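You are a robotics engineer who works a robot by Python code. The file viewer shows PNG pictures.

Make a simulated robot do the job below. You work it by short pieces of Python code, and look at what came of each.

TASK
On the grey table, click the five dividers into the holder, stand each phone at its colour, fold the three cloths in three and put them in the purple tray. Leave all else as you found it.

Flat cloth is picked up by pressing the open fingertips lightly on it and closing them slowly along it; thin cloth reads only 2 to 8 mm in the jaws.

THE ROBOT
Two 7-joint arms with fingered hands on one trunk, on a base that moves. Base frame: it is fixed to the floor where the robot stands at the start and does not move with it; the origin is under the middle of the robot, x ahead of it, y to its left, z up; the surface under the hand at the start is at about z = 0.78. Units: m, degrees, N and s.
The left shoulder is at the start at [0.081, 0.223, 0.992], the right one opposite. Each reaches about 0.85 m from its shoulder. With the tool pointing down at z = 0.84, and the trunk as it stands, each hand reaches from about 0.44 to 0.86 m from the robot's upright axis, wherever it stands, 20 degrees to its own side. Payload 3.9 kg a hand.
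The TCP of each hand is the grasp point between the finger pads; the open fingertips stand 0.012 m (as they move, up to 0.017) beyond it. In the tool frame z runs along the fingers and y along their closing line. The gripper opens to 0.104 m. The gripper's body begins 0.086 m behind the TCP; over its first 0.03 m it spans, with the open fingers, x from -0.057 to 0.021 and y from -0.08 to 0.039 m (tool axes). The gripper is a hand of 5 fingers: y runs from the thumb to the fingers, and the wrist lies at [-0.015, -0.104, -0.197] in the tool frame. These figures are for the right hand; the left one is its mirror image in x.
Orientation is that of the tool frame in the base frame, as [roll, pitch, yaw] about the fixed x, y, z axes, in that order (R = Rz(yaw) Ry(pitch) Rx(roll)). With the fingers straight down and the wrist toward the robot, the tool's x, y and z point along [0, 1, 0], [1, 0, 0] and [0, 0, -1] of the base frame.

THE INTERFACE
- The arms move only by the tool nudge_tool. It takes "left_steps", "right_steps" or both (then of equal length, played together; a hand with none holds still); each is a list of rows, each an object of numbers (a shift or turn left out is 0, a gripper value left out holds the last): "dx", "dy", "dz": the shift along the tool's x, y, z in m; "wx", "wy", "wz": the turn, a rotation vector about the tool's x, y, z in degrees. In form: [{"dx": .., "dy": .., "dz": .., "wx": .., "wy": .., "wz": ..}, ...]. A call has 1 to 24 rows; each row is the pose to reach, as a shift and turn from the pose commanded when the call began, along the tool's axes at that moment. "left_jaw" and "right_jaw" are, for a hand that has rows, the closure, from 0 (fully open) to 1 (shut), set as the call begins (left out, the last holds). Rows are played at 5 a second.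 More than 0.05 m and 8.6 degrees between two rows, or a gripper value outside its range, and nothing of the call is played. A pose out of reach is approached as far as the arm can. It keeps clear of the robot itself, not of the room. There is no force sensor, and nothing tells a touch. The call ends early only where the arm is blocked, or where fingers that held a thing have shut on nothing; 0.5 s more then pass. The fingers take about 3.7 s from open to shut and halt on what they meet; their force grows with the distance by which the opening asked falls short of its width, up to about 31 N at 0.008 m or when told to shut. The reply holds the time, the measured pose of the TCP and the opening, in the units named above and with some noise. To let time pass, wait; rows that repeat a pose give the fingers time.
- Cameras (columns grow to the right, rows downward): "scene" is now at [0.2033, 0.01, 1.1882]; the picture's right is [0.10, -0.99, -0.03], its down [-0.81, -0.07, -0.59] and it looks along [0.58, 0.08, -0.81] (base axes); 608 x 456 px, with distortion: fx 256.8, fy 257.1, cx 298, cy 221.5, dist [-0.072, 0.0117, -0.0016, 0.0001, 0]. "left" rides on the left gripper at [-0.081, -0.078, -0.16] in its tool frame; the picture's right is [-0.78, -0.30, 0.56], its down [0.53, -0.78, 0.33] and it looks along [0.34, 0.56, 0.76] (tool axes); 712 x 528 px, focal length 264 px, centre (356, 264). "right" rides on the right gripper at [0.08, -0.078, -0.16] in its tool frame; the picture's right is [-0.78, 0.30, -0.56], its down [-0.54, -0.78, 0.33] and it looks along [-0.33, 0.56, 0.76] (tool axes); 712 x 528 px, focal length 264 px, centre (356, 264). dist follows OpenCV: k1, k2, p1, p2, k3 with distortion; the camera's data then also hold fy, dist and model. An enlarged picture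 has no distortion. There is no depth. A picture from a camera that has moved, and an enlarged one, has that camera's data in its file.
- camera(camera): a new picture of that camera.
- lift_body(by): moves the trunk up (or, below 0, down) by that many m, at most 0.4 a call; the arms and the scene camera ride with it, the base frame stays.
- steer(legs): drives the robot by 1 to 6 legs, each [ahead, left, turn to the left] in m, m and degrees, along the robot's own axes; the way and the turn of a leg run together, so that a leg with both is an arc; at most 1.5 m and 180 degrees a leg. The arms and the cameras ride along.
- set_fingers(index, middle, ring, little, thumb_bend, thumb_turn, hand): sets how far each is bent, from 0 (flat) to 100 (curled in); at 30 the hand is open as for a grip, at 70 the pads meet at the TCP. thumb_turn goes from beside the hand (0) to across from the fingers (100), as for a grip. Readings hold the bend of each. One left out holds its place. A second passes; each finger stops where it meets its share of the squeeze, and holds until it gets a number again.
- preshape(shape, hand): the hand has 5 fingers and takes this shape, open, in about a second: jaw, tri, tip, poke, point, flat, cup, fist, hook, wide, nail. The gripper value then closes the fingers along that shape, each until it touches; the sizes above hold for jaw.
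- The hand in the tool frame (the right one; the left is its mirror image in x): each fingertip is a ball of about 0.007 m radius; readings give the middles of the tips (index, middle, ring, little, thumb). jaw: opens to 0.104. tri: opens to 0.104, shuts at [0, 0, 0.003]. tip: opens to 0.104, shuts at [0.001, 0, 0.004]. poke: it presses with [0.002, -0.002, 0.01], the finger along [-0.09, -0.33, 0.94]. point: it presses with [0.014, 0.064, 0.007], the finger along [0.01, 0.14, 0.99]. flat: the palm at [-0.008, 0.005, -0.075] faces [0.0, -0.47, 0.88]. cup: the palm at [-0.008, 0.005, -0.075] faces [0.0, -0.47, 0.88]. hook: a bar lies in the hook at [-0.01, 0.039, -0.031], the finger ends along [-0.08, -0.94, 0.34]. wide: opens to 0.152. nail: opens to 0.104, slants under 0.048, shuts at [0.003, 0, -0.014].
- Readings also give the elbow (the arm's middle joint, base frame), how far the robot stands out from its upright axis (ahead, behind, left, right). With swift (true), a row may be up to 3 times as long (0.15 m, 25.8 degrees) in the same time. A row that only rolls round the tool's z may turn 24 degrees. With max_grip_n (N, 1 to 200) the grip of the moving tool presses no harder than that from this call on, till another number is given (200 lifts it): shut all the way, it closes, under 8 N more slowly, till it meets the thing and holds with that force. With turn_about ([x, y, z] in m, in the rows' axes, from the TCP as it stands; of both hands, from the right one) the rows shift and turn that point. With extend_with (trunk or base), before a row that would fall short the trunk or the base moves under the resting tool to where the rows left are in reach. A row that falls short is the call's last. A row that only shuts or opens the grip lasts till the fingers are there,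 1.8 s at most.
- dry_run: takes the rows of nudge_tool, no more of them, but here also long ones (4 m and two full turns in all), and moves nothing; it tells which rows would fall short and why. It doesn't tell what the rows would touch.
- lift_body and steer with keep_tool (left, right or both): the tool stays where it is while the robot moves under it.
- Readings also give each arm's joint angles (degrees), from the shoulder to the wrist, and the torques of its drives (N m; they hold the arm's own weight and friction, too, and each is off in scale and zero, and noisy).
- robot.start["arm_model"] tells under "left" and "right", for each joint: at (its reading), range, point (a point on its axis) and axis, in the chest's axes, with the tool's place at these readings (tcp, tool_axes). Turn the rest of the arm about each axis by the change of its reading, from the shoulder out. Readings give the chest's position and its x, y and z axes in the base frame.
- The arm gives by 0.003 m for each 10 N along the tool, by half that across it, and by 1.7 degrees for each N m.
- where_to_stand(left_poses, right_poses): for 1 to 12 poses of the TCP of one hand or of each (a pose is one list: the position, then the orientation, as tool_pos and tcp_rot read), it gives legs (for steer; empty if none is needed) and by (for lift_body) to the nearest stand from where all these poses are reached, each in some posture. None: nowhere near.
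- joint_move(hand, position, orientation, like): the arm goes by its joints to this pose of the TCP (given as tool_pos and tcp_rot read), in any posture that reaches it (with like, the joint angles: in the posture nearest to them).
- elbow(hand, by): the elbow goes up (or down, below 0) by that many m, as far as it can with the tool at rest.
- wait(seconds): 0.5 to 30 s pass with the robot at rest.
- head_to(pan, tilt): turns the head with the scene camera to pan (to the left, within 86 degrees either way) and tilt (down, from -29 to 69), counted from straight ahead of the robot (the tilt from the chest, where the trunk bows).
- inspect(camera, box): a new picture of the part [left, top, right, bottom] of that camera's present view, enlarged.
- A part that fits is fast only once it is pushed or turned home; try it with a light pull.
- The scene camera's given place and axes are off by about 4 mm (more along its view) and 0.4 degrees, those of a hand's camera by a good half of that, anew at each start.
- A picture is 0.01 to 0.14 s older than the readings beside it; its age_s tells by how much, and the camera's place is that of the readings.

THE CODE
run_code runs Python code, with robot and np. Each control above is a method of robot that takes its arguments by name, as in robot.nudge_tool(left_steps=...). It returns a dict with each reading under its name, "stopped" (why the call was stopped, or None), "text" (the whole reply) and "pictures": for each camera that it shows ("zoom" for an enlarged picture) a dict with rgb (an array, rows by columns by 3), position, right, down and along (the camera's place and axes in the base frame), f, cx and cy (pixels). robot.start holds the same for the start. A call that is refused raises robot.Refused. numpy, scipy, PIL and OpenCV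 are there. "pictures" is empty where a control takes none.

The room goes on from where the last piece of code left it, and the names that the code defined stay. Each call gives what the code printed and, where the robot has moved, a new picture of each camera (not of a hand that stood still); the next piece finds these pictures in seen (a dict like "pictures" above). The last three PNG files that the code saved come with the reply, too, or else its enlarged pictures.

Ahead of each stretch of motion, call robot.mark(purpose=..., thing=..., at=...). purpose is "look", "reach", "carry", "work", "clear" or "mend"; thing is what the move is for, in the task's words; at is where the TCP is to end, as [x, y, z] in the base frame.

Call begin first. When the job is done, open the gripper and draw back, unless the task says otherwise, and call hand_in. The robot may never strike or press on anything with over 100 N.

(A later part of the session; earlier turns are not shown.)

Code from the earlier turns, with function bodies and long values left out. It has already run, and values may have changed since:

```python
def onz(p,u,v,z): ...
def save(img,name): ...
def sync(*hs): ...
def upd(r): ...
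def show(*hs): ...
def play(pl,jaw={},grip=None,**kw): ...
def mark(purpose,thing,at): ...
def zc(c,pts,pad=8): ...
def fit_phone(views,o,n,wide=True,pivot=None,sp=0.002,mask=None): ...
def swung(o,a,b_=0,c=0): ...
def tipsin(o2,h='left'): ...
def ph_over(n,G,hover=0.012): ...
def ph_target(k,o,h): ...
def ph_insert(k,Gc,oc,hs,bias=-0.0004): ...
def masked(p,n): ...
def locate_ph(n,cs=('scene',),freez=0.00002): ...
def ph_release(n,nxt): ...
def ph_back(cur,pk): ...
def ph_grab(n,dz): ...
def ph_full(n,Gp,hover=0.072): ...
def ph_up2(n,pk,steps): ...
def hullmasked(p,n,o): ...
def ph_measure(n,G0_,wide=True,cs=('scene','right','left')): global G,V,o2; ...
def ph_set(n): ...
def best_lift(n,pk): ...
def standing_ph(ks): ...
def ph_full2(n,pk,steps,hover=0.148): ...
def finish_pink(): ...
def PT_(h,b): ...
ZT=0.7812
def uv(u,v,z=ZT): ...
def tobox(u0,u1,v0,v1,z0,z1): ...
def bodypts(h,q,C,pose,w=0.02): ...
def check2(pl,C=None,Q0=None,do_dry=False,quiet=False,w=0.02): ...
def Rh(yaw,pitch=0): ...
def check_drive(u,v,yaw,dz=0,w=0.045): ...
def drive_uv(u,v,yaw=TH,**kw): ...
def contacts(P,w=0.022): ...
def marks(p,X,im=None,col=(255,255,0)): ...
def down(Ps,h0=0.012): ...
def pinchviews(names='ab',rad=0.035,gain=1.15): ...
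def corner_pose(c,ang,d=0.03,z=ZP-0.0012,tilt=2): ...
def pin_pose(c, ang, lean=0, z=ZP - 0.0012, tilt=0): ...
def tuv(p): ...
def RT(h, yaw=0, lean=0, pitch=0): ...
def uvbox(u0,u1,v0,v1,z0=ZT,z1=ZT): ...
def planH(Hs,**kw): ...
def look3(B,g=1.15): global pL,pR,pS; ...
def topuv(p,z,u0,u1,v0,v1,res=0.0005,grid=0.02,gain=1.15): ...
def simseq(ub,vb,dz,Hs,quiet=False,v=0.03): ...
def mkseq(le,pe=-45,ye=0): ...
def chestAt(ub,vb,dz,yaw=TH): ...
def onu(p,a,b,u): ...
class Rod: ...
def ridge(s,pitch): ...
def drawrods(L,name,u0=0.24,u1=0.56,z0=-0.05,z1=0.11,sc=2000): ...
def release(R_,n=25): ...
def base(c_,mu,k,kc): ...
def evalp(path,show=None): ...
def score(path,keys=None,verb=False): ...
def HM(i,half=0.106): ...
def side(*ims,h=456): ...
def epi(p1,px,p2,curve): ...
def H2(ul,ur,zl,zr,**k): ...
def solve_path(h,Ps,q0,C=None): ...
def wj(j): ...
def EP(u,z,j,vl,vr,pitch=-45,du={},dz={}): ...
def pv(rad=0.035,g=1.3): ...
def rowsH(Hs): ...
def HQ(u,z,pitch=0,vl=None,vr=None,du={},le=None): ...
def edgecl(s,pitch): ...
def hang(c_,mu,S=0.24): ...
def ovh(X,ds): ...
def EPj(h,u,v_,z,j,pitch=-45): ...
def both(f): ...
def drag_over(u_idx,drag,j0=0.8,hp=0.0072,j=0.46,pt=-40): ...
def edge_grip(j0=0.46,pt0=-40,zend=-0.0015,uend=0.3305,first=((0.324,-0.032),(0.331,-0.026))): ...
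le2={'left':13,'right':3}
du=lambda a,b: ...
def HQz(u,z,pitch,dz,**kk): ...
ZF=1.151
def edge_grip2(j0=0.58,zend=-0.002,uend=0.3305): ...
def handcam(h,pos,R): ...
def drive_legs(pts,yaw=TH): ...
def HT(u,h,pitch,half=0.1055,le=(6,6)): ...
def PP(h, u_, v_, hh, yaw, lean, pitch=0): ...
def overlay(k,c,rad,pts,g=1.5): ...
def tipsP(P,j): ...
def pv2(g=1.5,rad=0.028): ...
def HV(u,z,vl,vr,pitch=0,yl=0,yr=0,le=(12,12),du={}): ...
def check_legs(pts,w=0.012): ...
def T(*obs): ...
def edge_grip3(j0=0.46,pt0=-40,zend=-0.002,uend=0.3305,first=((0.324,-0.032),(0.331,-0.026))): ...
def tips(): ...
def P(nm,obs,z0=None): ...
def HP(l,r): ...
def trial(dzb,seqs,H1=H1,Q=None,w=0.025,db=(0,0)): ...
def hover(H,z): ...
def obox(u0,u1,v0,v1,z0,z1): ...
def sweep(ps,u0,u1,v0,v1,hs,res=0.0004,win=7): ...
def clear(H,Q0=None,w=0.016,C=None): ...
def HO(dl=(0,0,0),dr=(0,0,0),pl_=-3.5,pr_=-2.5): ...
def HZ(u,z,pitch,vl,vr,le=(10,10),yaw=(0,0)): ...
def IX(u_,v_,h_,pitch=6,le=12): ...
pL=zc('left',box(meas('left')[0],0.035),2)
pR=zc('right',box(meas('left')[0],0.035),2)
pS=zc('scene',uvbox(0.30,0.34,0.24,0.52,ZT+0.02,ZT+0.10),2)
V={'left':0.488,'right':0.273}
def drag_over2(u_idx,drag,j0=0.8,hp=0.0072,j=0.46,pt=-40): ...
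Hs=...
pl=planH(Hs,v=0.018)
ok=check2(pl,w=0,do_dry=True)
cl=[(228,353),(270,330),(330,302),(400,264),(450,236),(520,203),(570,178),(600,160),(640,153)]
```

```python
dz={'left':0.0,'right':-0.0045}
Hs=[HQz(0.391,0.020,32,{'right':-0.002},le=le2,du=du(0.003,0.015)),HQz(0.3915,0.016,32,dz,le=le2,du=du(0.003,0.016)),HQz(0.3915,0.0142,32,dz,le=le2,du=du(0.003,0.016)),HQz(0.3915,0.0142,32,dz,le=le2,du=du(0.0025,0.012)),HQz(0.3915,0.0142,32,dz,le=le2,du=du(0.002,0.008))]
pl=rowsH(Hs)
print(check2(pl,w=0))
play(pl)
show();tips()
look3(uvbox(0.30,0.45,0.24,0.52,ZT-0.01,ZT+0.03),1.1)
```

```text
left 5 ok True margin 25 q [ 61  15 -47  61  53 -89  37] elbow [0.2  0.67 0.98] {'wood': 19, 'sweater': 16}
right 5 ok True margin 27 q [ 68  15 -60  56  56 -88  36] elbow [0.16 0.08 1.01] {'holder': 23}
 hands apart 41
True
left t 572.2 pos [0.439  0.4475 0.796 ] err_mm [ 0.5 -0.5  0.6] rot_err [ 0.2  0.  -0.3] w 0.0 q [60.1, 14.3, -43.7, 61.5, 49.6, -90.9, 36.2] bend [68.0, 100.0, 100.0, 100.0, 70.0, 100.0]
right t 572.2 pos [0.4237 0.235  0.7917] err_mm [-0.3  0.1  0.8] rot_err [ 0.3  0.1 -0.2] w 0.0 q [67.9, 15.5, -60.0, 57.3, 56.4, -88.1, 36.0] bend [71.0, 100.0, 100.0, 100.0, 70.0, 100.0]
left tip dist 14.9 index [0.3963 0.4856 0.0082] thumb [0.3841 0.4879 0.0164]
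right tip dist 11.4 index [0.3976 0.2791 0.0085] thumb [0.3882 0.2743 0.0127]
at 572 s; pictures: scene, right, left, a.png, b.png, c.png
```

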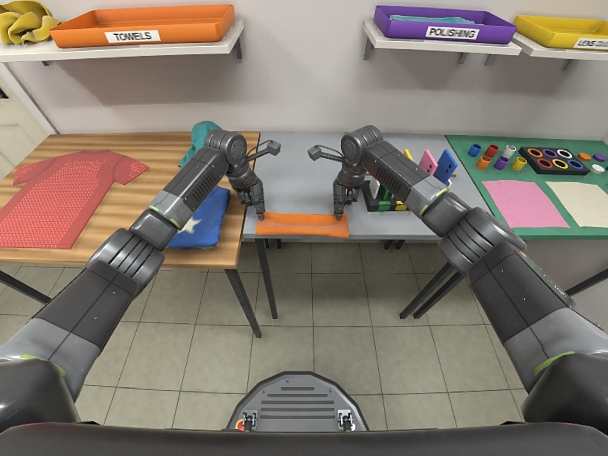

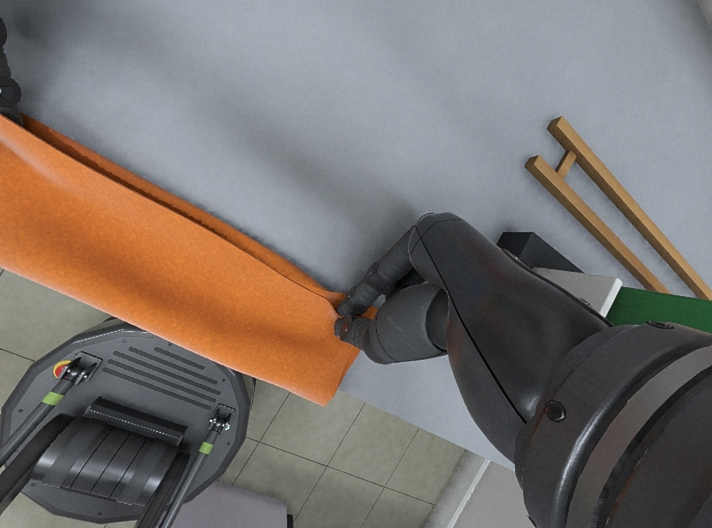

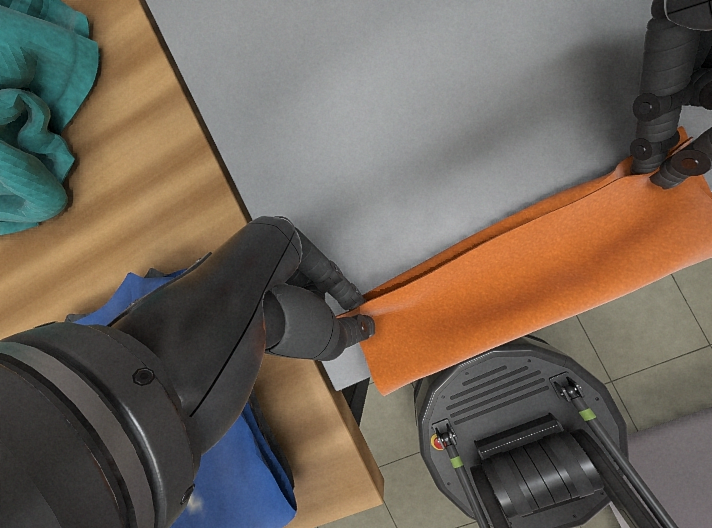

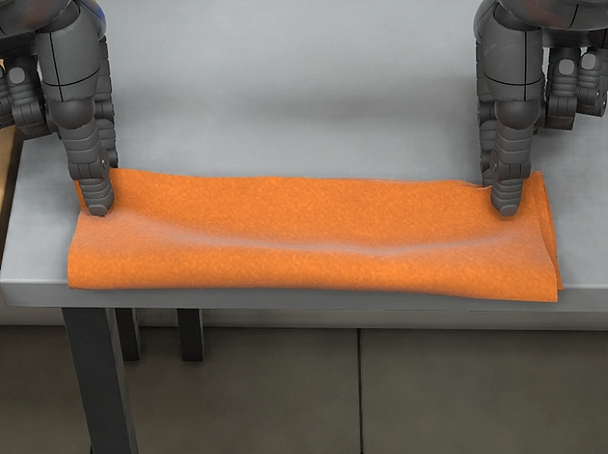

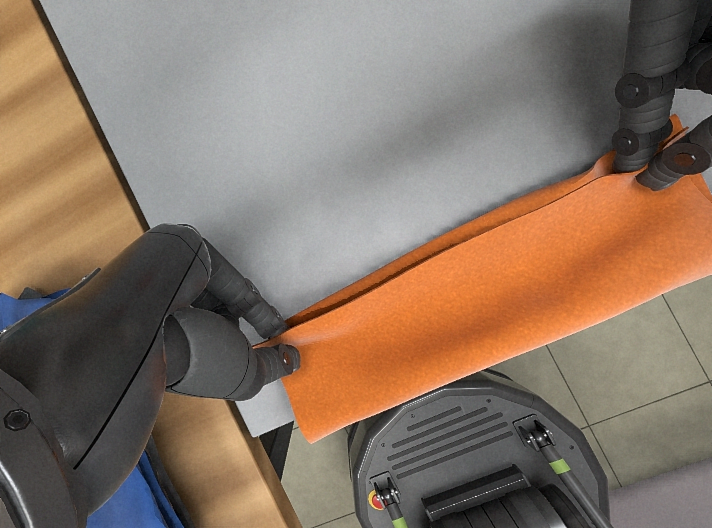

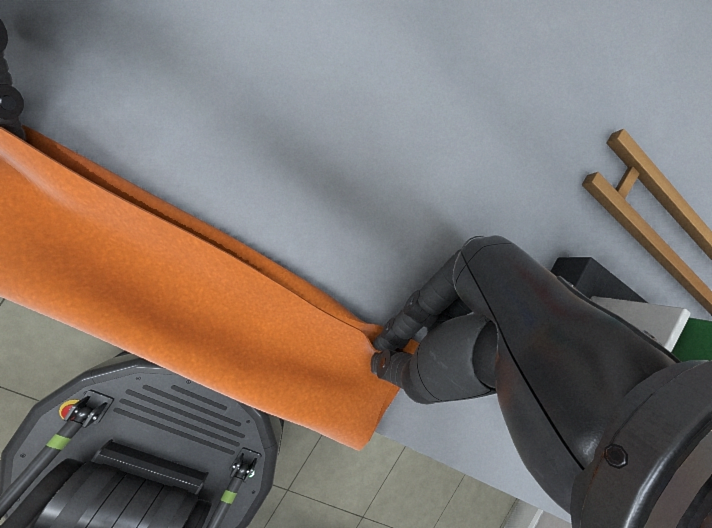

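```python
for nm,obs in (('nearL',[(pS,68,286),(pL,311,444)]),('nearR',[(pS,557,300),(pR,360,451)])):
    P(nm,obs)
for px in ((287,319),(350,284),(400,255),(470,220),(540,188),(600,165)):
    print('far',px,np.round(tuv(onz(pL,*px,ZT+0.006)),4))
for px in ((311,444),(400,403),(550,343),(700,279)):
    print('near',px,np.round(tuv(onz(pL,*px,ZT+0.004)),4))
for px in ((360,451),(280,416),(150,362),(10,302)):
    print('nearR',px,np.round(tuv(onz(pR,*px,ZT+0.004)),4))
```

```text
nearL [0.3317 0.4991 0.0122] [0.0002, 0.0002]
nearR [0.3297 0.2523 0.0058] [0.0007, 0.0007]
far (287, 319) [0.4055 0.4789 0.7872]
far (350, 284) [0.4077 0.4347 0.7872]
far (400, 255) [0.4099 0.4014 0.7872]
far (470, 220) [0.4101 0.3589 0.7872]
far (540, 188) [0.4088 0.3199 0.7872]
far (600, 165) [0.4056 0.2895 0.7872]
near (311, 444) [0.3279 0.5017 0.7852]
near (400, 403) [0.33   0.4406 0.7852]
near (550, 343) [0.3284 0.3516 0.7852]
near (700, 279) [0.3289 0.2733 0.7852]
nearR (360, 451) [0.3288 0.2507 0.7852]
nearR (280, 416) [0.3292 0.31   0.7852]
nearR (150, 362) [0.3282 0.3867 0.7852]
nearR (10, 302) [0.3282 0.4513 0.7852]
at 572 s; pictures: none, as the robot has not moved
```

```python
play(rowsH([HQz(0.3875,0.0142,32,dz,le=le2,du=du(0.002,0.008))]))
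d1=du(0.002,0.008)
rel=[HQz(u_,z_,32,{'right':dr_},le=le2,du=d1) for u_,z_,dr_ in ((0.389,0.017,-0.002),(0.3925,0.020,0),(0.3985,0.0235,0),(0.4055,0.028,0),(0.4125,0.036,0))]
plr=rowsH(rel)
print(check2(plr,w=0.015))
mark('clear','orange cloth',rel[-1]['right'][0])
play(plr,jaw={'left':0.7,'right':0.7})
show();tips()
look3(uvbox(0.30,0.45,0.24,0.52,ZT-0.01,ZT+0.03),1.1)
```

```text
left 5 ok True margin 25 q [ 66  13 -47  54  53 -89  34] elbow [0.21 0.65 1.  ] {'wood': 22, 'sweater': 18}
right 5 ok True margin 26 q [ 72  12 -60  49  57 -88  32] elbow [0.18 0.1  1.03] {'holder': 22}
 hands apart 41
True
left t 574.3 pos [0.4593 0.4457 0.8178] err_mm [-0.1 -0.3  0.6] rot_err [ 0.1  0.2 -0.3] w 0.0323 q [64.6, 12.1, -43.2, 55.1, 49.9, -91.4, 33.5] bend [57.0, 93.0, 95.0, 96.0, 57.0, 100.0]
right t 574.3 pos [0.4447 0.233  0.8171] err_mm [-0.2  0.1 -0.1] rot_err [ 0.3  0.2 -0.2] w 0.0322 q [72.8, 12.8, -61.0, 50.0, 58.7, -88.4, 32.8] bend [57.0, 93.0, 95.0, 96.0, 57.0, 100.0]
left tip dist 46.4 index [0.4314 0.4869 0.0211] thumb [0.3925 0.4869 0.0464]
right tip dist 47.2 index [0.4378 0.275  0.0205] thumb [0.3982 0.2751 0.0461]
at 574 s; pictures: scene, right, left, a.png, b.png, c.png
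```

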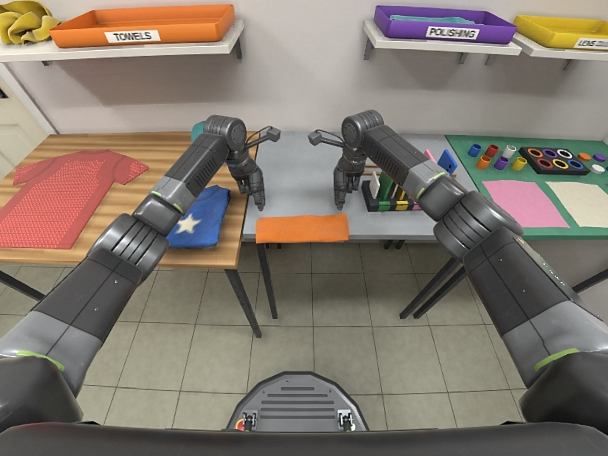

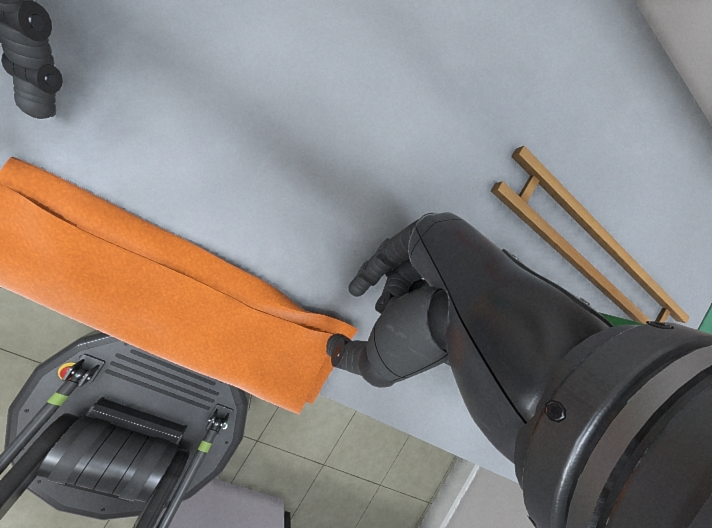

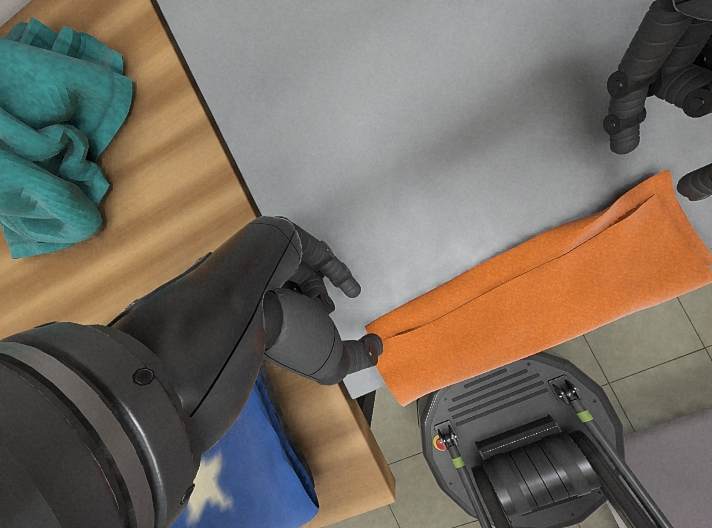

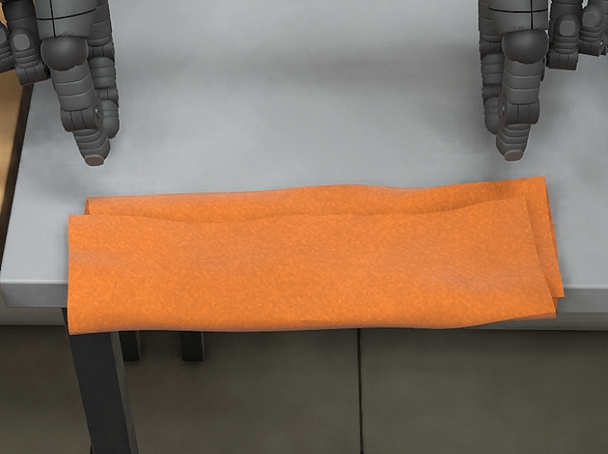

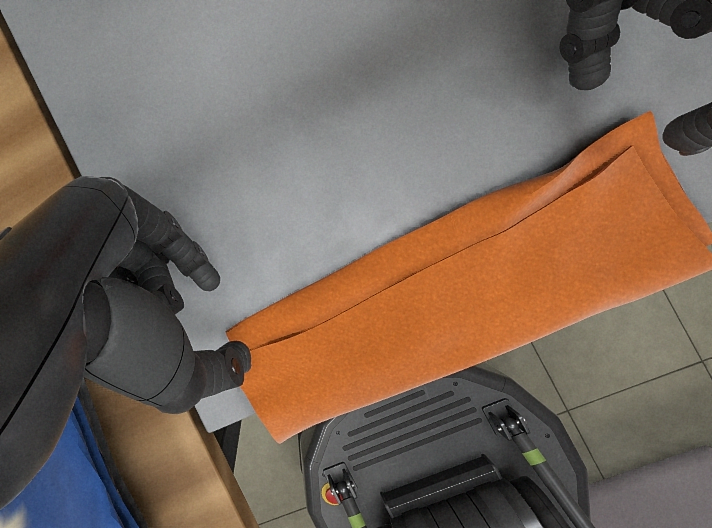

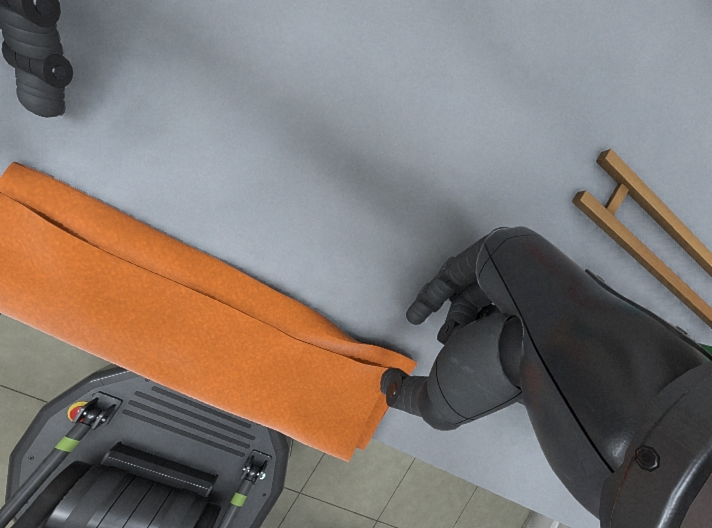

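```python
for nm,obs in (('nearL',[(pS,70,333),(pL,281,443)]),('nearR',[(pS,556,317),(pR,349,462)]),('innerR',[(pS,565,297),(pR,363,449)]),('farL',[(pS,88,198),(pL,226,332),(pR,13,162)]),('farR',[(pS,545,177),(pL,651,112),(pR,416,362)]),('topR',[(pS,526,198),(pL,633,145)])):
    P(nm,obs)
print('topL',np.round(tuv(onz(pS,68,215,ZT+0.007)),4))
for px in ((252,349),(320,324),(380,291),(450,254),(540,207),(590,178)):
    print('top',px,np.round(tuv(onz(pL,*px,ZT+0.007)),4))
for px in ((226,332),(320,278),(400,237),(470,203),(560,167),(620,127)):
    print('far',px,np.round(tuv(onz(pL,*px,ZT+0.005)),4))
cl=[(281,443),(330,416),(440,374),(530,341),(620,307),(665,289),(710,270)]
for px in ((100,331),(200,331),(300,329),(420,328),(480,324),(530,318)):
    a,e=epi(pS,px,pL,cl); print('near',px,np.round(a-[0,0,ZT],4),e)
```

```text
nearL [ 0.3174  0.4991 -0.0083] [0.0002, 0.0002]
nearR [0.3218 0.2535 0.0022] [0.0004, 0.0004]
innerR [0.3341 0.2483 0.0019] [0.0005, 0.0005]
farL [0.3978 0.4965 0.0024] [0.0002, 0.0004, 0.0005]
farR [0.4086 0.251  0.009 ] [0.0004, 0.0007, 0.0011]
topR [0.3966 0.2615 0.0058] [0.0002, 0.0002]
topL [0.3819 0.5049 0.7882]
top (252, 349) [0.3832 0.4855 0.7882]
top (320, 324) [0.3801 0.443  0.7882]
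top (380, 291) [0.383  0.4048 0.7882]
top (450, 254) [0.3854 0.363  0.7882]
top (540, 207) [0.3881 0.313  0.7882]
top (590, 178) [0.3909 0.2861 0.7882]
far (226, 332) [0.3986 0.4955 0.7862]
far (320, 278) [0.4037 0.4308 0.7862]
far (400, 237) [0.4052 0.3812 0.7862]
far (470, 203) [0.4055 0.341  0.7862]
far (560, 167) [0.4023 0.2944 0.7862]
far (620, 127) [0.4076 0.2616 0.7862]
near (100, 331) [ 0.319   0.484  -0.0086] 0.0004
near (200, 331) [ 0.32    0.4334 -0.0096] 0.0002
near (300, 329) [ 0.3198  0.3826 -0.0071] 0.0004
near (420, 328) [ 0.319   0.3223 -0.0046] 0.0008
near (480, 324) [ 0.3197  0.292  -0.0017] 0.0004
near (530, 318) [0.3214 0.2669 0.0016] 0.0002
at 574 s; pictures: none, as the robot has not moved
```

```python
V={'left':0.482,'right':0.272};VL,VR=0.483,0.273
Hs=[HQ(0.395,0.062,12,le={'left':11,'right':8}),HQ(0.335,0.068,-22,le={'left':9,'right':14}),both(lambda h:EPj(h,0.288,V[h],0.022,0.48,-42)),both(lambda h:EPj(h,0.286,V[h],-0.004,0.48,-45)),both(lambda h:EPj(h,0.298,V[h],-0.024,0.48,-45)),both(lambda h:EPj(h,0.311,V[h],-0.0315,0.48,-45))]
pl=planH(Hs,v=0.03)
sl=[(0.318,-0.0325),(0.323,-0.0325),(0.326,-0.032),(0.328,-0.032),(0.330,-0.0315),(0.331,-0.031),(0.3315,-0.031),(0.3315,-0.031)]
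sr=[(0.324,-0.0335),(0.336,-0.036),(0.3365,-0.0395),(0.3365,-0.041),(0.3335,-0.041),(0.330,-0.041),(0.330,-0.041),(0.3315,-0.032)]
pl['left']+=[EPj('left',u_,V['left'],z_,0.48,-45) for u_,z_ in sl];pl['right']+=[EPj('right',u_,V['right'],z_,0.48,-45) for u_,z_ in sr]
ok=check2(pl,do_dry=True,w=0.03);print(ok)
if ok:
    mark('reach','orange cloth',pl['right'][-1][0])
    play(pl,jaw={'left':0.48,'right':0.48})
    show();tips()
    pv2(1.0,0.035)
    pS=zc('scene',uvbox(0.30,0.45,0.24,0.52,ZT-0.01,ZT+0.03),2);save(pS['rgb'],'c.png')
```

```text
left 22 ok True margin 22 q [ 20  30 -54 104 -49 -47  90] elbow [0.03 0.76 0.86] {'wood': 25, 'sweater': 26}
right 22 ok True margin 22 q [ 23  38 -57 104 -52 -40 105] elbow [-0.04 -0.02  0.89] {'holder': 25}
 hands apart 42
dry 22 rows: every row is in reach
left fingertips at the last pose, as now bent (base frame): [[0.418, 0.443, 0.791], [0.366, 0.464, 0.807], [0.362, 0.482, 0.809], [0.358, 0.494, 0.812], [0.384, 0.447, 0.759]]
right fingertips at the last pose, as now bent (base frame): [[0.397, 0.235, 0.791], [0.343, 0.218, 0.805], [0.337, 0.201, 0.805], [0.333, 0.189, 0.807], [0.364, 0.239, 0.758]]
True
left t 579.8 pos [0.3985 0.4454 0.7783] err_mm [-0.6 -0.8  0.9] rot_err [-0.1  0.1 -0.3] w 0.053 q [20.0, 30.1, -53.1, 104.4, -48.8, -46.2, 88.8] bend [49.0, 93.0, 95.0, 96.0, 51.0, 100.0]
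right t 579.8 pos [0.3788 0.2362 0.7774] err_mm [-0.1  0.3  1. ] rot_err [ 0.2  0.2 -0.2] w 0.0528 q [22.0, 37.7, -55.4, 104.1, -50.8, -39.1, 103.1] bend [49.0, 93.0, 95.0, 96.0, 51.0, 100.0]
left tip dist 68.8 index [0.3808 0.4807 0.0185] thumb [ 0.3324  0.4813 -0.0304]
right tip dist 68.7 index [0.3812 0.272  0.017 ] thumb [ 0.3315  0.2728 -0.0304]
at 580 s; pictures: scene, right, left, a.png, b.png, c.png
```

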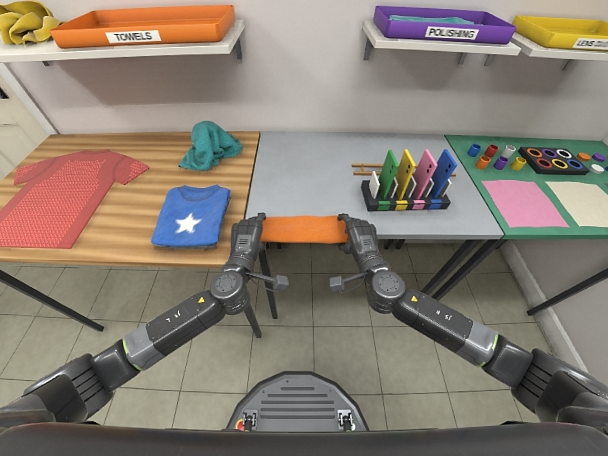

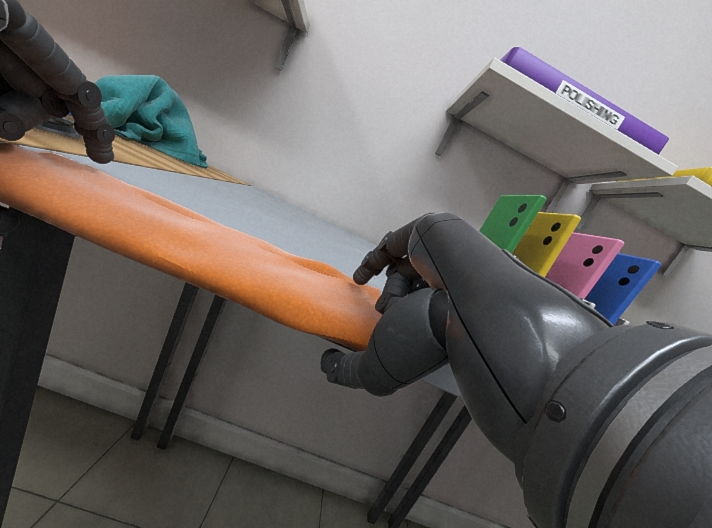

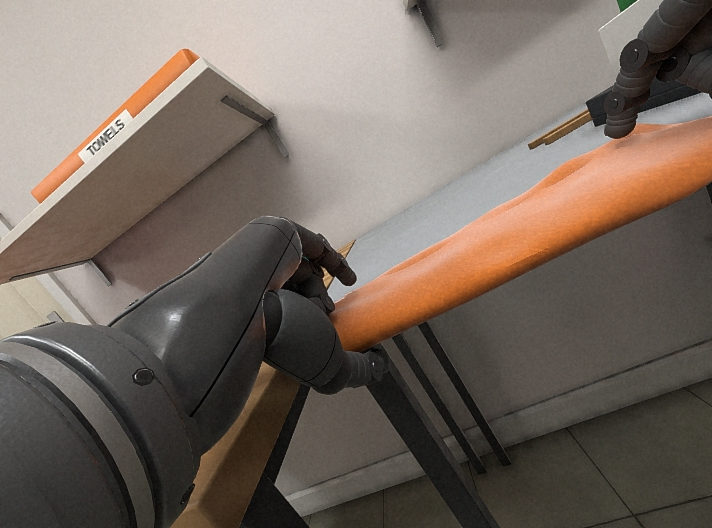

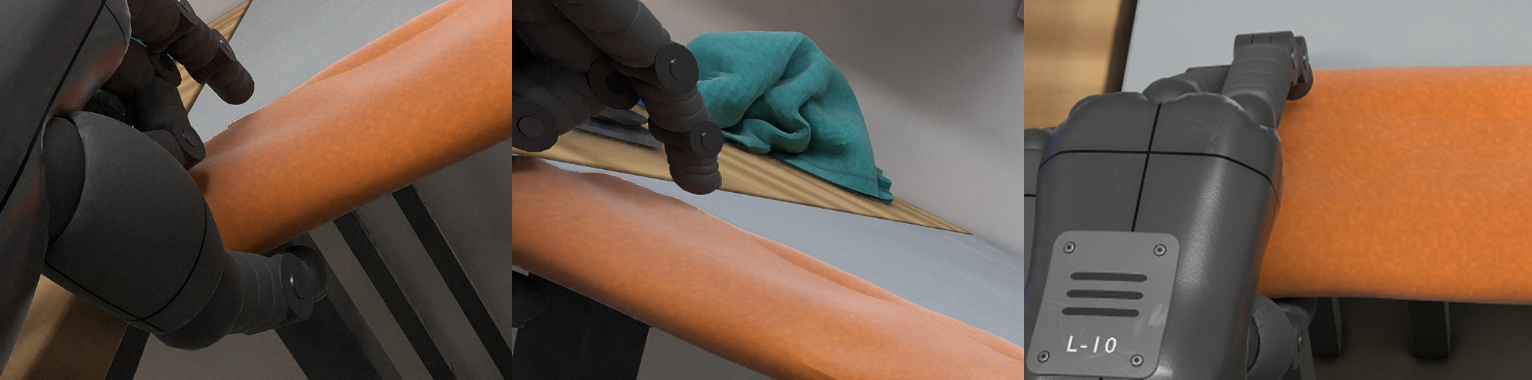

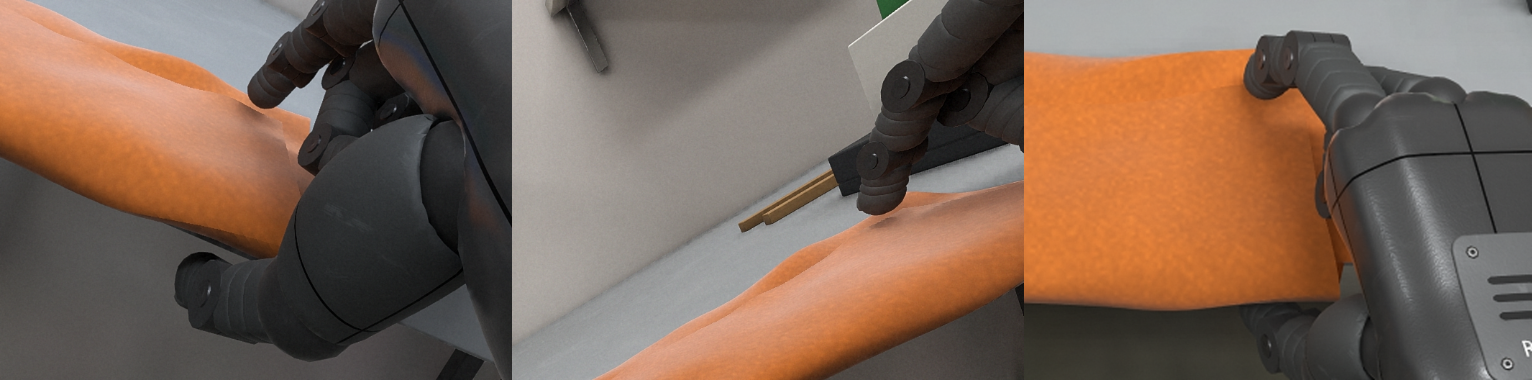

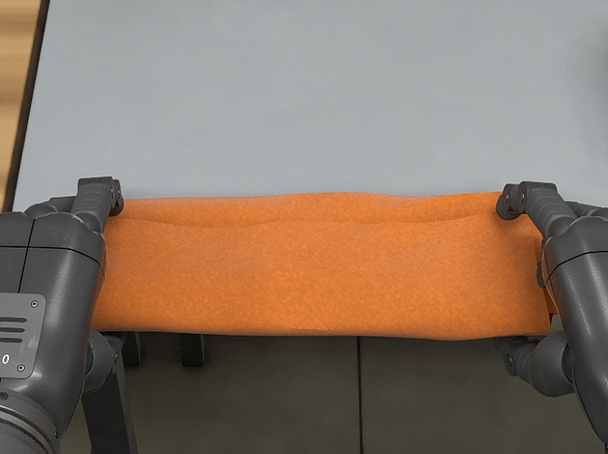

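```python
seq=[(0.332,-0.024),(0.332,-0.017),(0.3315,-0.011),(0.331,-0.007),(0.3305,-0.005),(0.3305,-0.004),(0.3305,-0.003),(0.3305,-0.0025),(0.3305,-0.002),(0.3305,-0.002)]
pl=rowsH([both(lambda h:EPj(h,u_,V[h],z_,min(0.94,0.48+0.054*(i+1)),-45)) for i,(u_,z_) in enumerate(seq)])
play(pl,jaw={'left':1,'right':1},grip=8)
show();tips()
pv2(1.0,0.035)
```

```text
left t 583.0 pos [0.3814 0.4477 0.7902] err_mm [ 0.1 -0.2  0.7] rot_err [-0.2  0.  -0.2] w 0.0 q [18.1, 31.4, -52.8, 108.9, -48.1, -48.3, 86.7] bend [68.0, 97.0, 99.0, 100.0, 70.0, 100.0]
right t 583.0 pos [0.3599 0.2376 0.7911] err_mm [-1.2 -0.1  1.6] rot_err [ 0.3  0.1 -0.3] w 0.0 q [21.1, 40.1, -56.5, 109.3, -49.4, -42.2, 101.6] bend [69.0, 98.0, 100.0, 100.0, 70.0, 100.0]
left tip dist 14.8 index [0.3407 0.4778 0.0093] thumb [ 0.3318  0.4817 -0.0019]
right tip dist 17.2 index [0.3425 0.2758 0.0107] thumb [ 0.3297  0.2742 -0.0007]
at 583 s; pictures: scene, right, left, a.png, b.png
```

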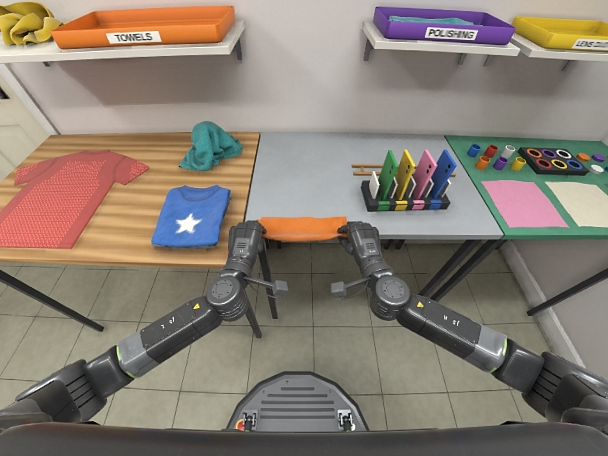

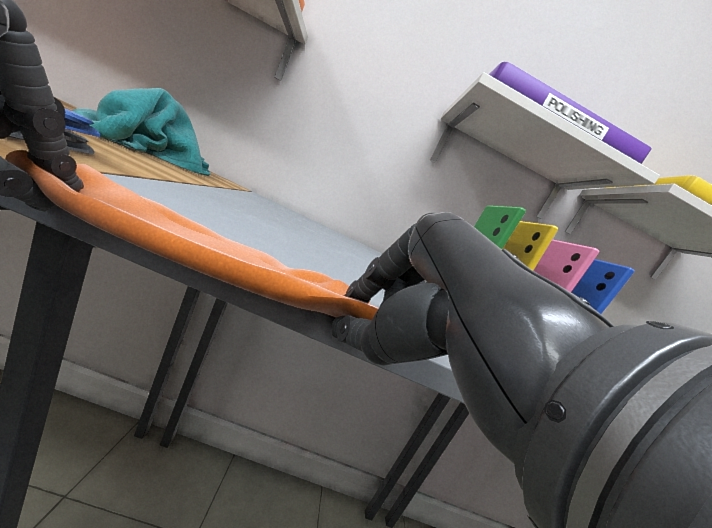

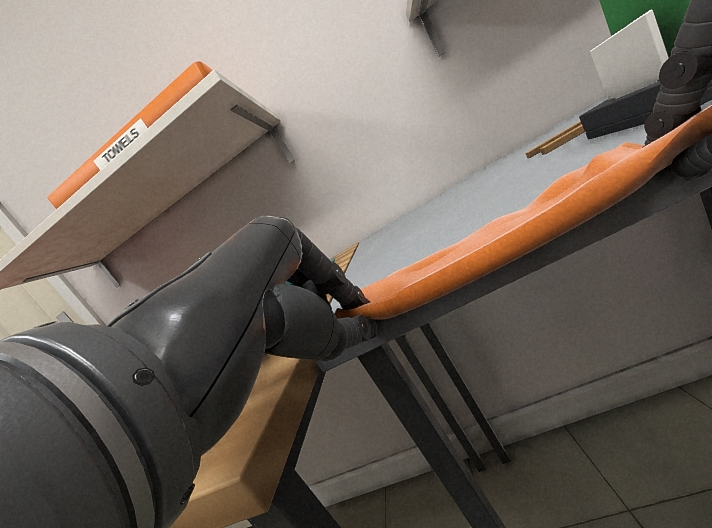

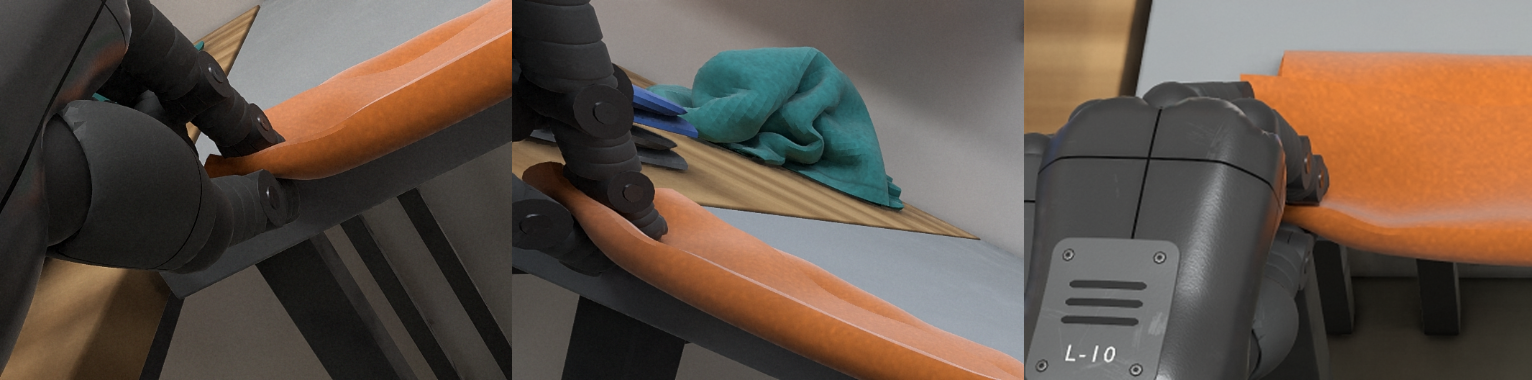

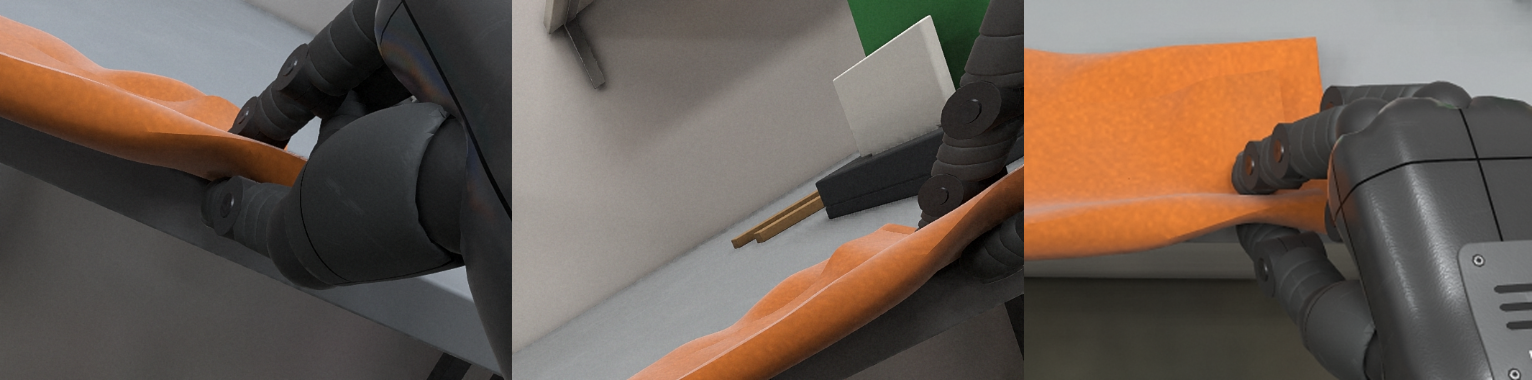

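```python
VL,VR=0.4835,0.2705
Hs=[HQ(0.345,0.04,-42),HQ(0.365,0.10,-34),HQ(0.345,0.38,-26,le={'left':6,'right':6})]
pl=planH(Hs,v=0.035)
ok=check2(pl,do_dry=True,w=0);print(ok)
if ok:
    mark('carry','orange cloth',uv(0.76,-0.09,ZF+0.045))
    play(pl)
    show();tips()
    look3(uvbox(0.32,0.38,0.24,0.51,ZT+0.29,ZT+0.41),1.15)
```

```text
left 13 ok True margin 14 q [  85   30  -48  119   38 -101   61] elbow [0.22 0.74 1.11] {'sweater': 36}
right 13 ok True margin 17 q [ 92  38 -57 120  44 -95  66] elbow [ 0.12 -0.04  1.14] {}
 hands apart 27
dry 13 rows: every row is in reach
left fingertips at the last pose, as now bent (base frame): [[0.394, 0.443, 1.16], [0.366, 0.464, 1.207], [0.362, 0.482, 1.211], [0.36, 0.494, 1.215], [0.382, 0.448, 1.153]]
right fingertips at the last pose, as now bent (base frame): [[0.376, 0.238, 1.16], [0.341, 0.223, 1.209], [0.334, 0.208, 1.212], [0.331, 0.196, 1.216], [0.361, 0.238, 1.154]]
True
left t 586.7 pos [0.3906 0.4478 1.161 ] err_mm [ 0.8 -0.4 -0.2] rot_err [-0.3 -0.  -0.4] w 0.0 q [76.4, 21.3, -35.8, 119.5, 28.6, -108.7, 50.1] bend [69.0, 100.0, 100.0, 100.0, 70.0, 100.0]
right t 586.7 pos [0.3694 0.2353 1.1617] err_mm [ 0.1 -0.9  0.5] rot_err [ 0.3  0.  -0.2] w 0.0 q [85.4, 33.8, -47.2, 120.7, 39.9, -100.7, 61.4] bend [69.0, 100.0, 100.0, 100.0, 70.0, 100.0]
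left tip dist 14.8 index [0.3498 0.4788 0.3787] thumb [0.3377 0.4828 0.3711]
right tip dist 16.7 index [0.3519 0.2735 0.3781] thumb [0.3365 0.2721 0.3719]
at 587 s; pictures: scene, right, left, a.png, b.png, c.png
```

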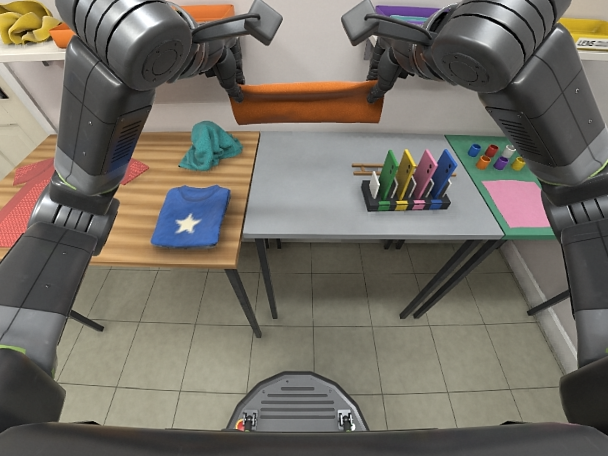

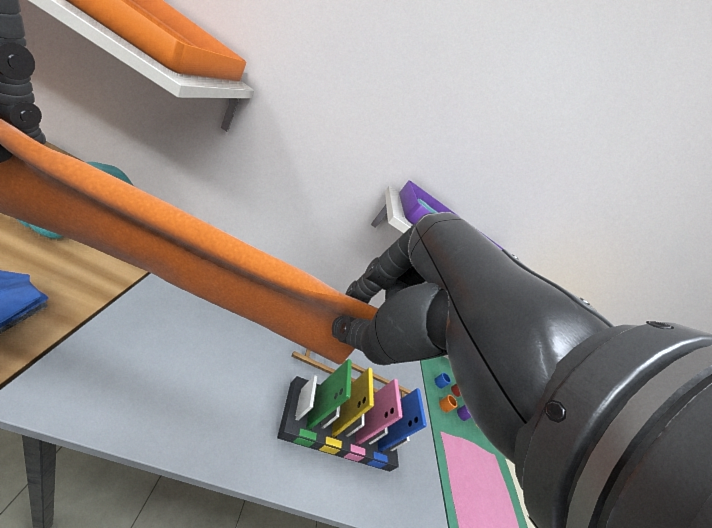

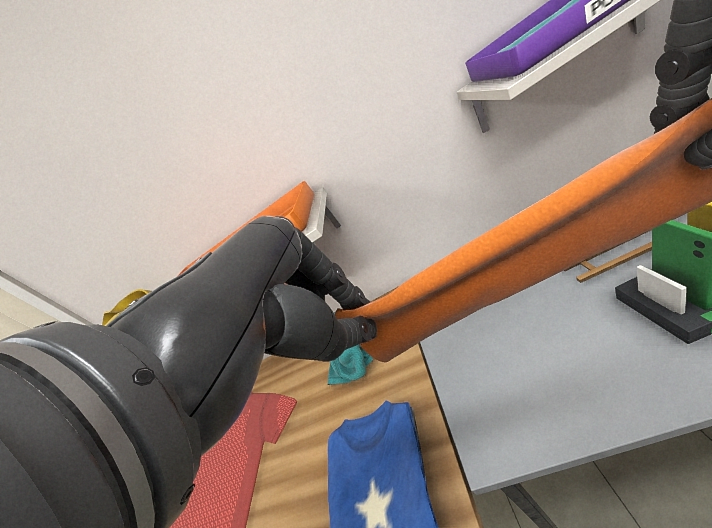

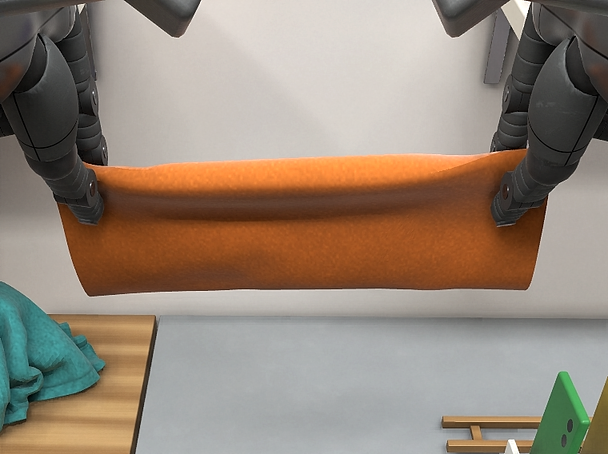

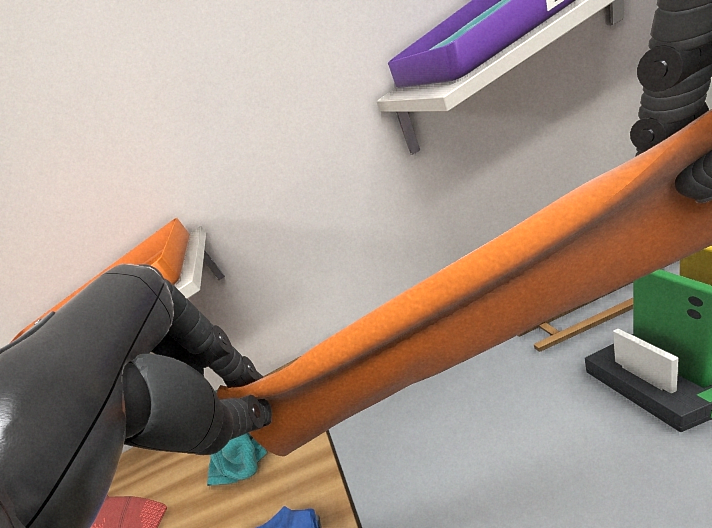

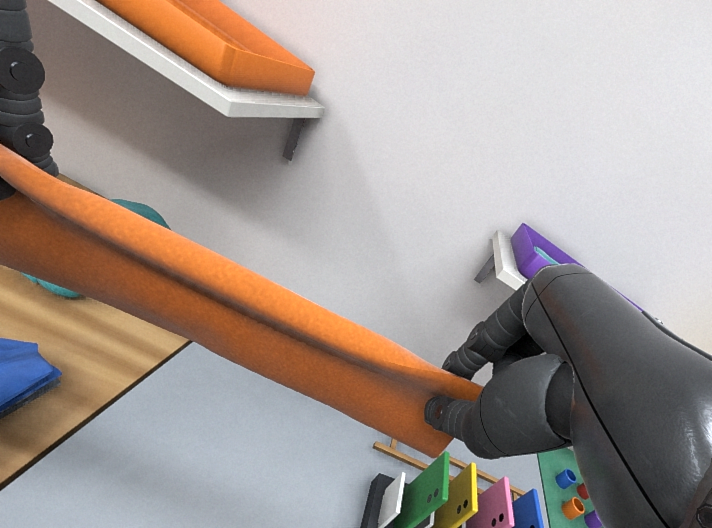

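```python
r=upd(robot.lift_body(by=0.13));sync();print(r['stopped'])
legs=[(-0.06,0.383),(0.115,0.02)]
ok=check_legs(legs);print(ok)
if ok:
    drive_legs(legs)
    show();tips()
    look3(uvbox(0.66,0.85,-0.16,0.18,ZF,ZF+0.04),1.15)
```

```text
None
{}
True
base [0.1131 0.0207] -5.4 None
left t 593.2 pos [0.6377 0.0559 1.2909] err_mm [0. 0. 0.] rot_err [0. 0. 0.] w 0.0 q [67.1, 13.7, -28.4, 116.1, 19.6, -109.3, 39.3] bend [69.0, 100.0, 100.0, 100.0, 70.0, 100.0]
right t 593.2 pos [ 0.6162 -0.1569  1.2913] err_mm [0. 0. 0.] rot_err [0. 0. 0.] w 0.0 q [71.6, 23.8, -34.8, 117.1, 29.0, -105.4, 47.9] bend [69.0, 100.0, 100.0, 100.0, 70.0, 100.0]
left tip dist 14.8 index [0.6333 0.1124 0.5085] thumb [0.6212 0.1165 0.501 ]
right tip dist 16.7 index [ 0.6352 -0.0933  0.5077] thumb [ 0.6197 -0.0946  0.5015]
at 593 s; pictures: scene, right, left, a.png, b.png, c.png
```

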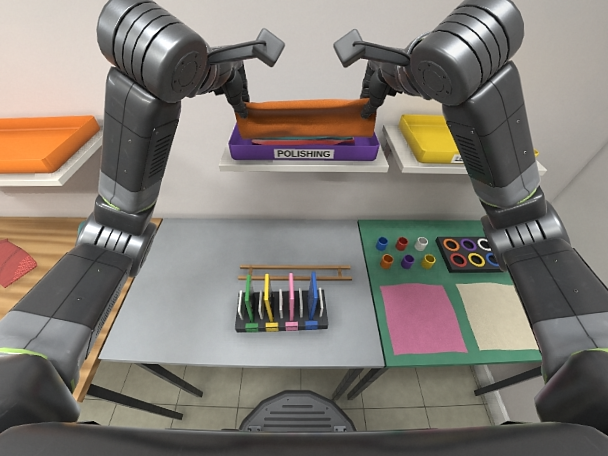

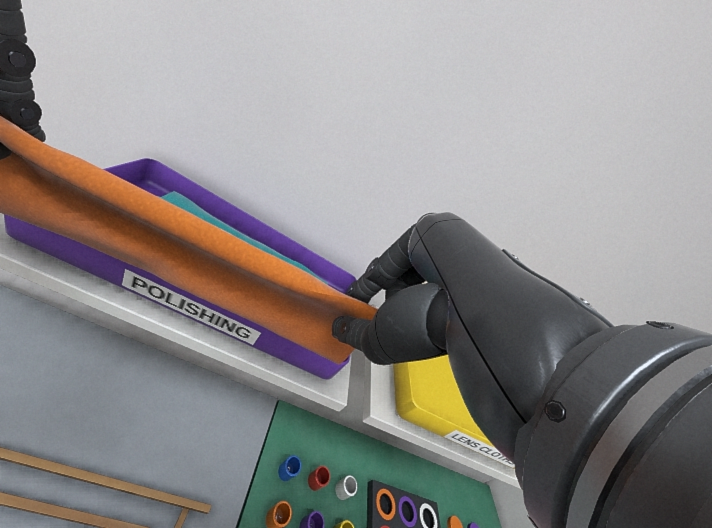

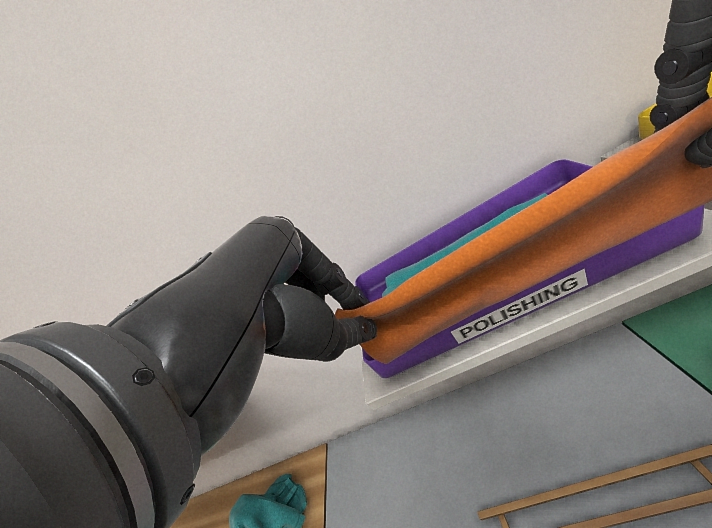

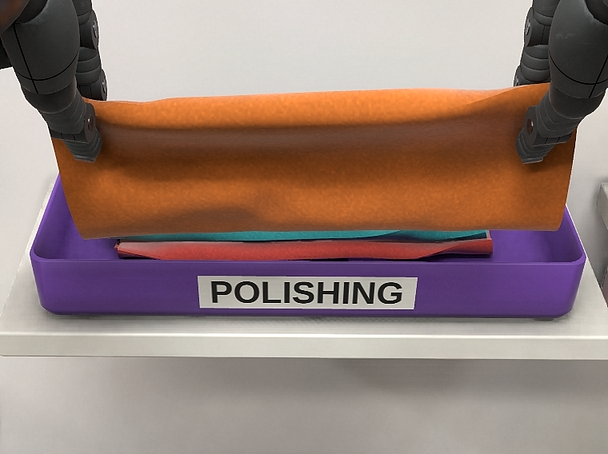

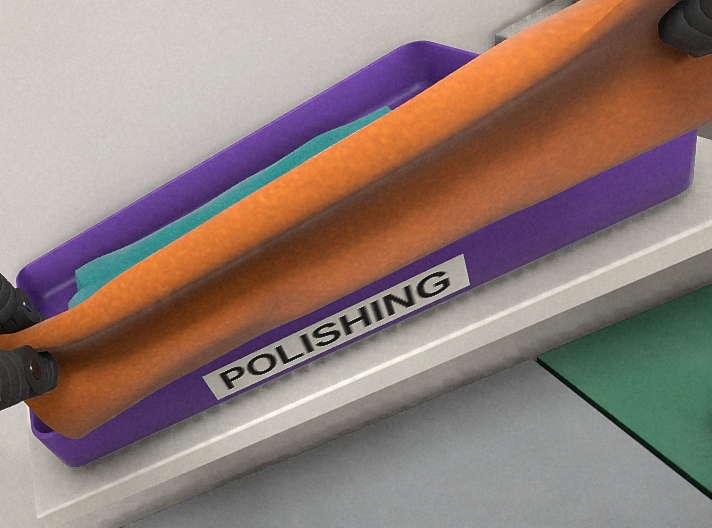

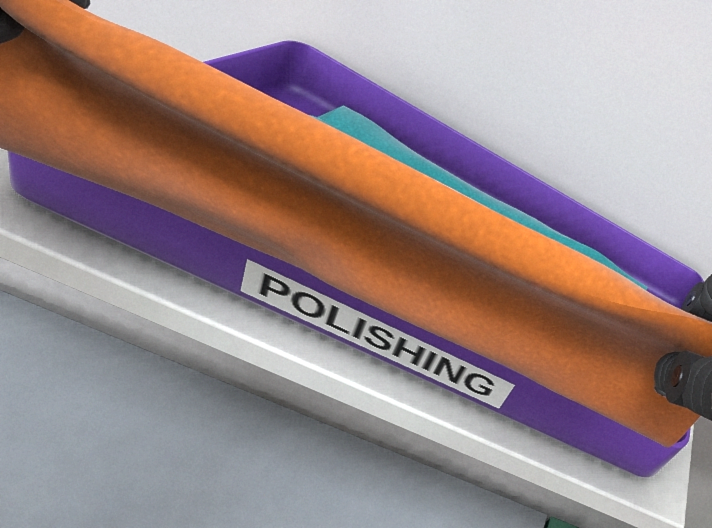

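```python
VT=0.010;hf=0.1065
Hs=[HT(0.765,0.135,-33,hf),HT(0.814,0.097,-40,hf)]
pl=planH(Hs,v=0.025)
ok=check2(pl,do_dry=True,w=0);print(ok)
if ok:
    play(pl)
    show();tips()
    look3(uvbox(0.70,0.85,-0.14,0.16,ZF,ZF+0.10),1.15)
```

```text
left 10 ok True margin 9 q [ 68  17 -42  83  11 -62  43] elbow [0.45 0.28 1.17] {'wall': 38}
right 10 ok True margin 13 q [ 72  23 -49  84  16 -60  49] elbow [ 0.39 -0.36  1.19] {'wall': 38}
 hands apart 27
dry 10 rows: every row is in reach
left fingertips at the last pose, as now bent (base frame): [[0.825, 0.034, 1.248], [0.784, 0.057, 1.292], [0.78, 0.075, 1.293], [0.778, 0.087, 1.296], [0.815, 0.039, 1.239]]
right fingertips at the last pose, as now bent (base frame): [[0.808, -0.169, 1.249], [0.76, -0.184, 1.291], [0.754, -0.2, 1.295], [0.75, -0.212, 1.296], [0.795, -0.171, 1.239]]
True
left t 596.5 pos [0.8207 0.0387 1.2482] err_mm [-0.7  0.8  0.2] rot_err [-0.  -0.   0.1] w 0.0 q [63.3, 11.5, -32.1, 84.4, 6.6, -63.9, 34.7] bend [69.0, 100.0, 100.0, 100.0, 70.0, 100.0]
right t 596.5 pos [ 0.8011 -0.173   1.2489] err_mm [0.1 1.1 0.9] rot_err [-0.2  0.1 -0.2] w 0.0 q [67.3, 19.5, -40.7, 85.2, 12.5, -62.2, 41.9] bend [69.0, 100.0, 100.0, 100.0, 70.0, 100.0]
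left tip dist 14.8 index [0.8173 0.1129 0.4668] thumb [0.8073 0.1168 0.4566]
right tip dist 16.7 index [ 0.8211 -0.0916  0.467 ] thumb [ 0.8077 -0.093   0.4572]
at 597 s; pictures: scene, right, left, a.png, b.png, c.png
```

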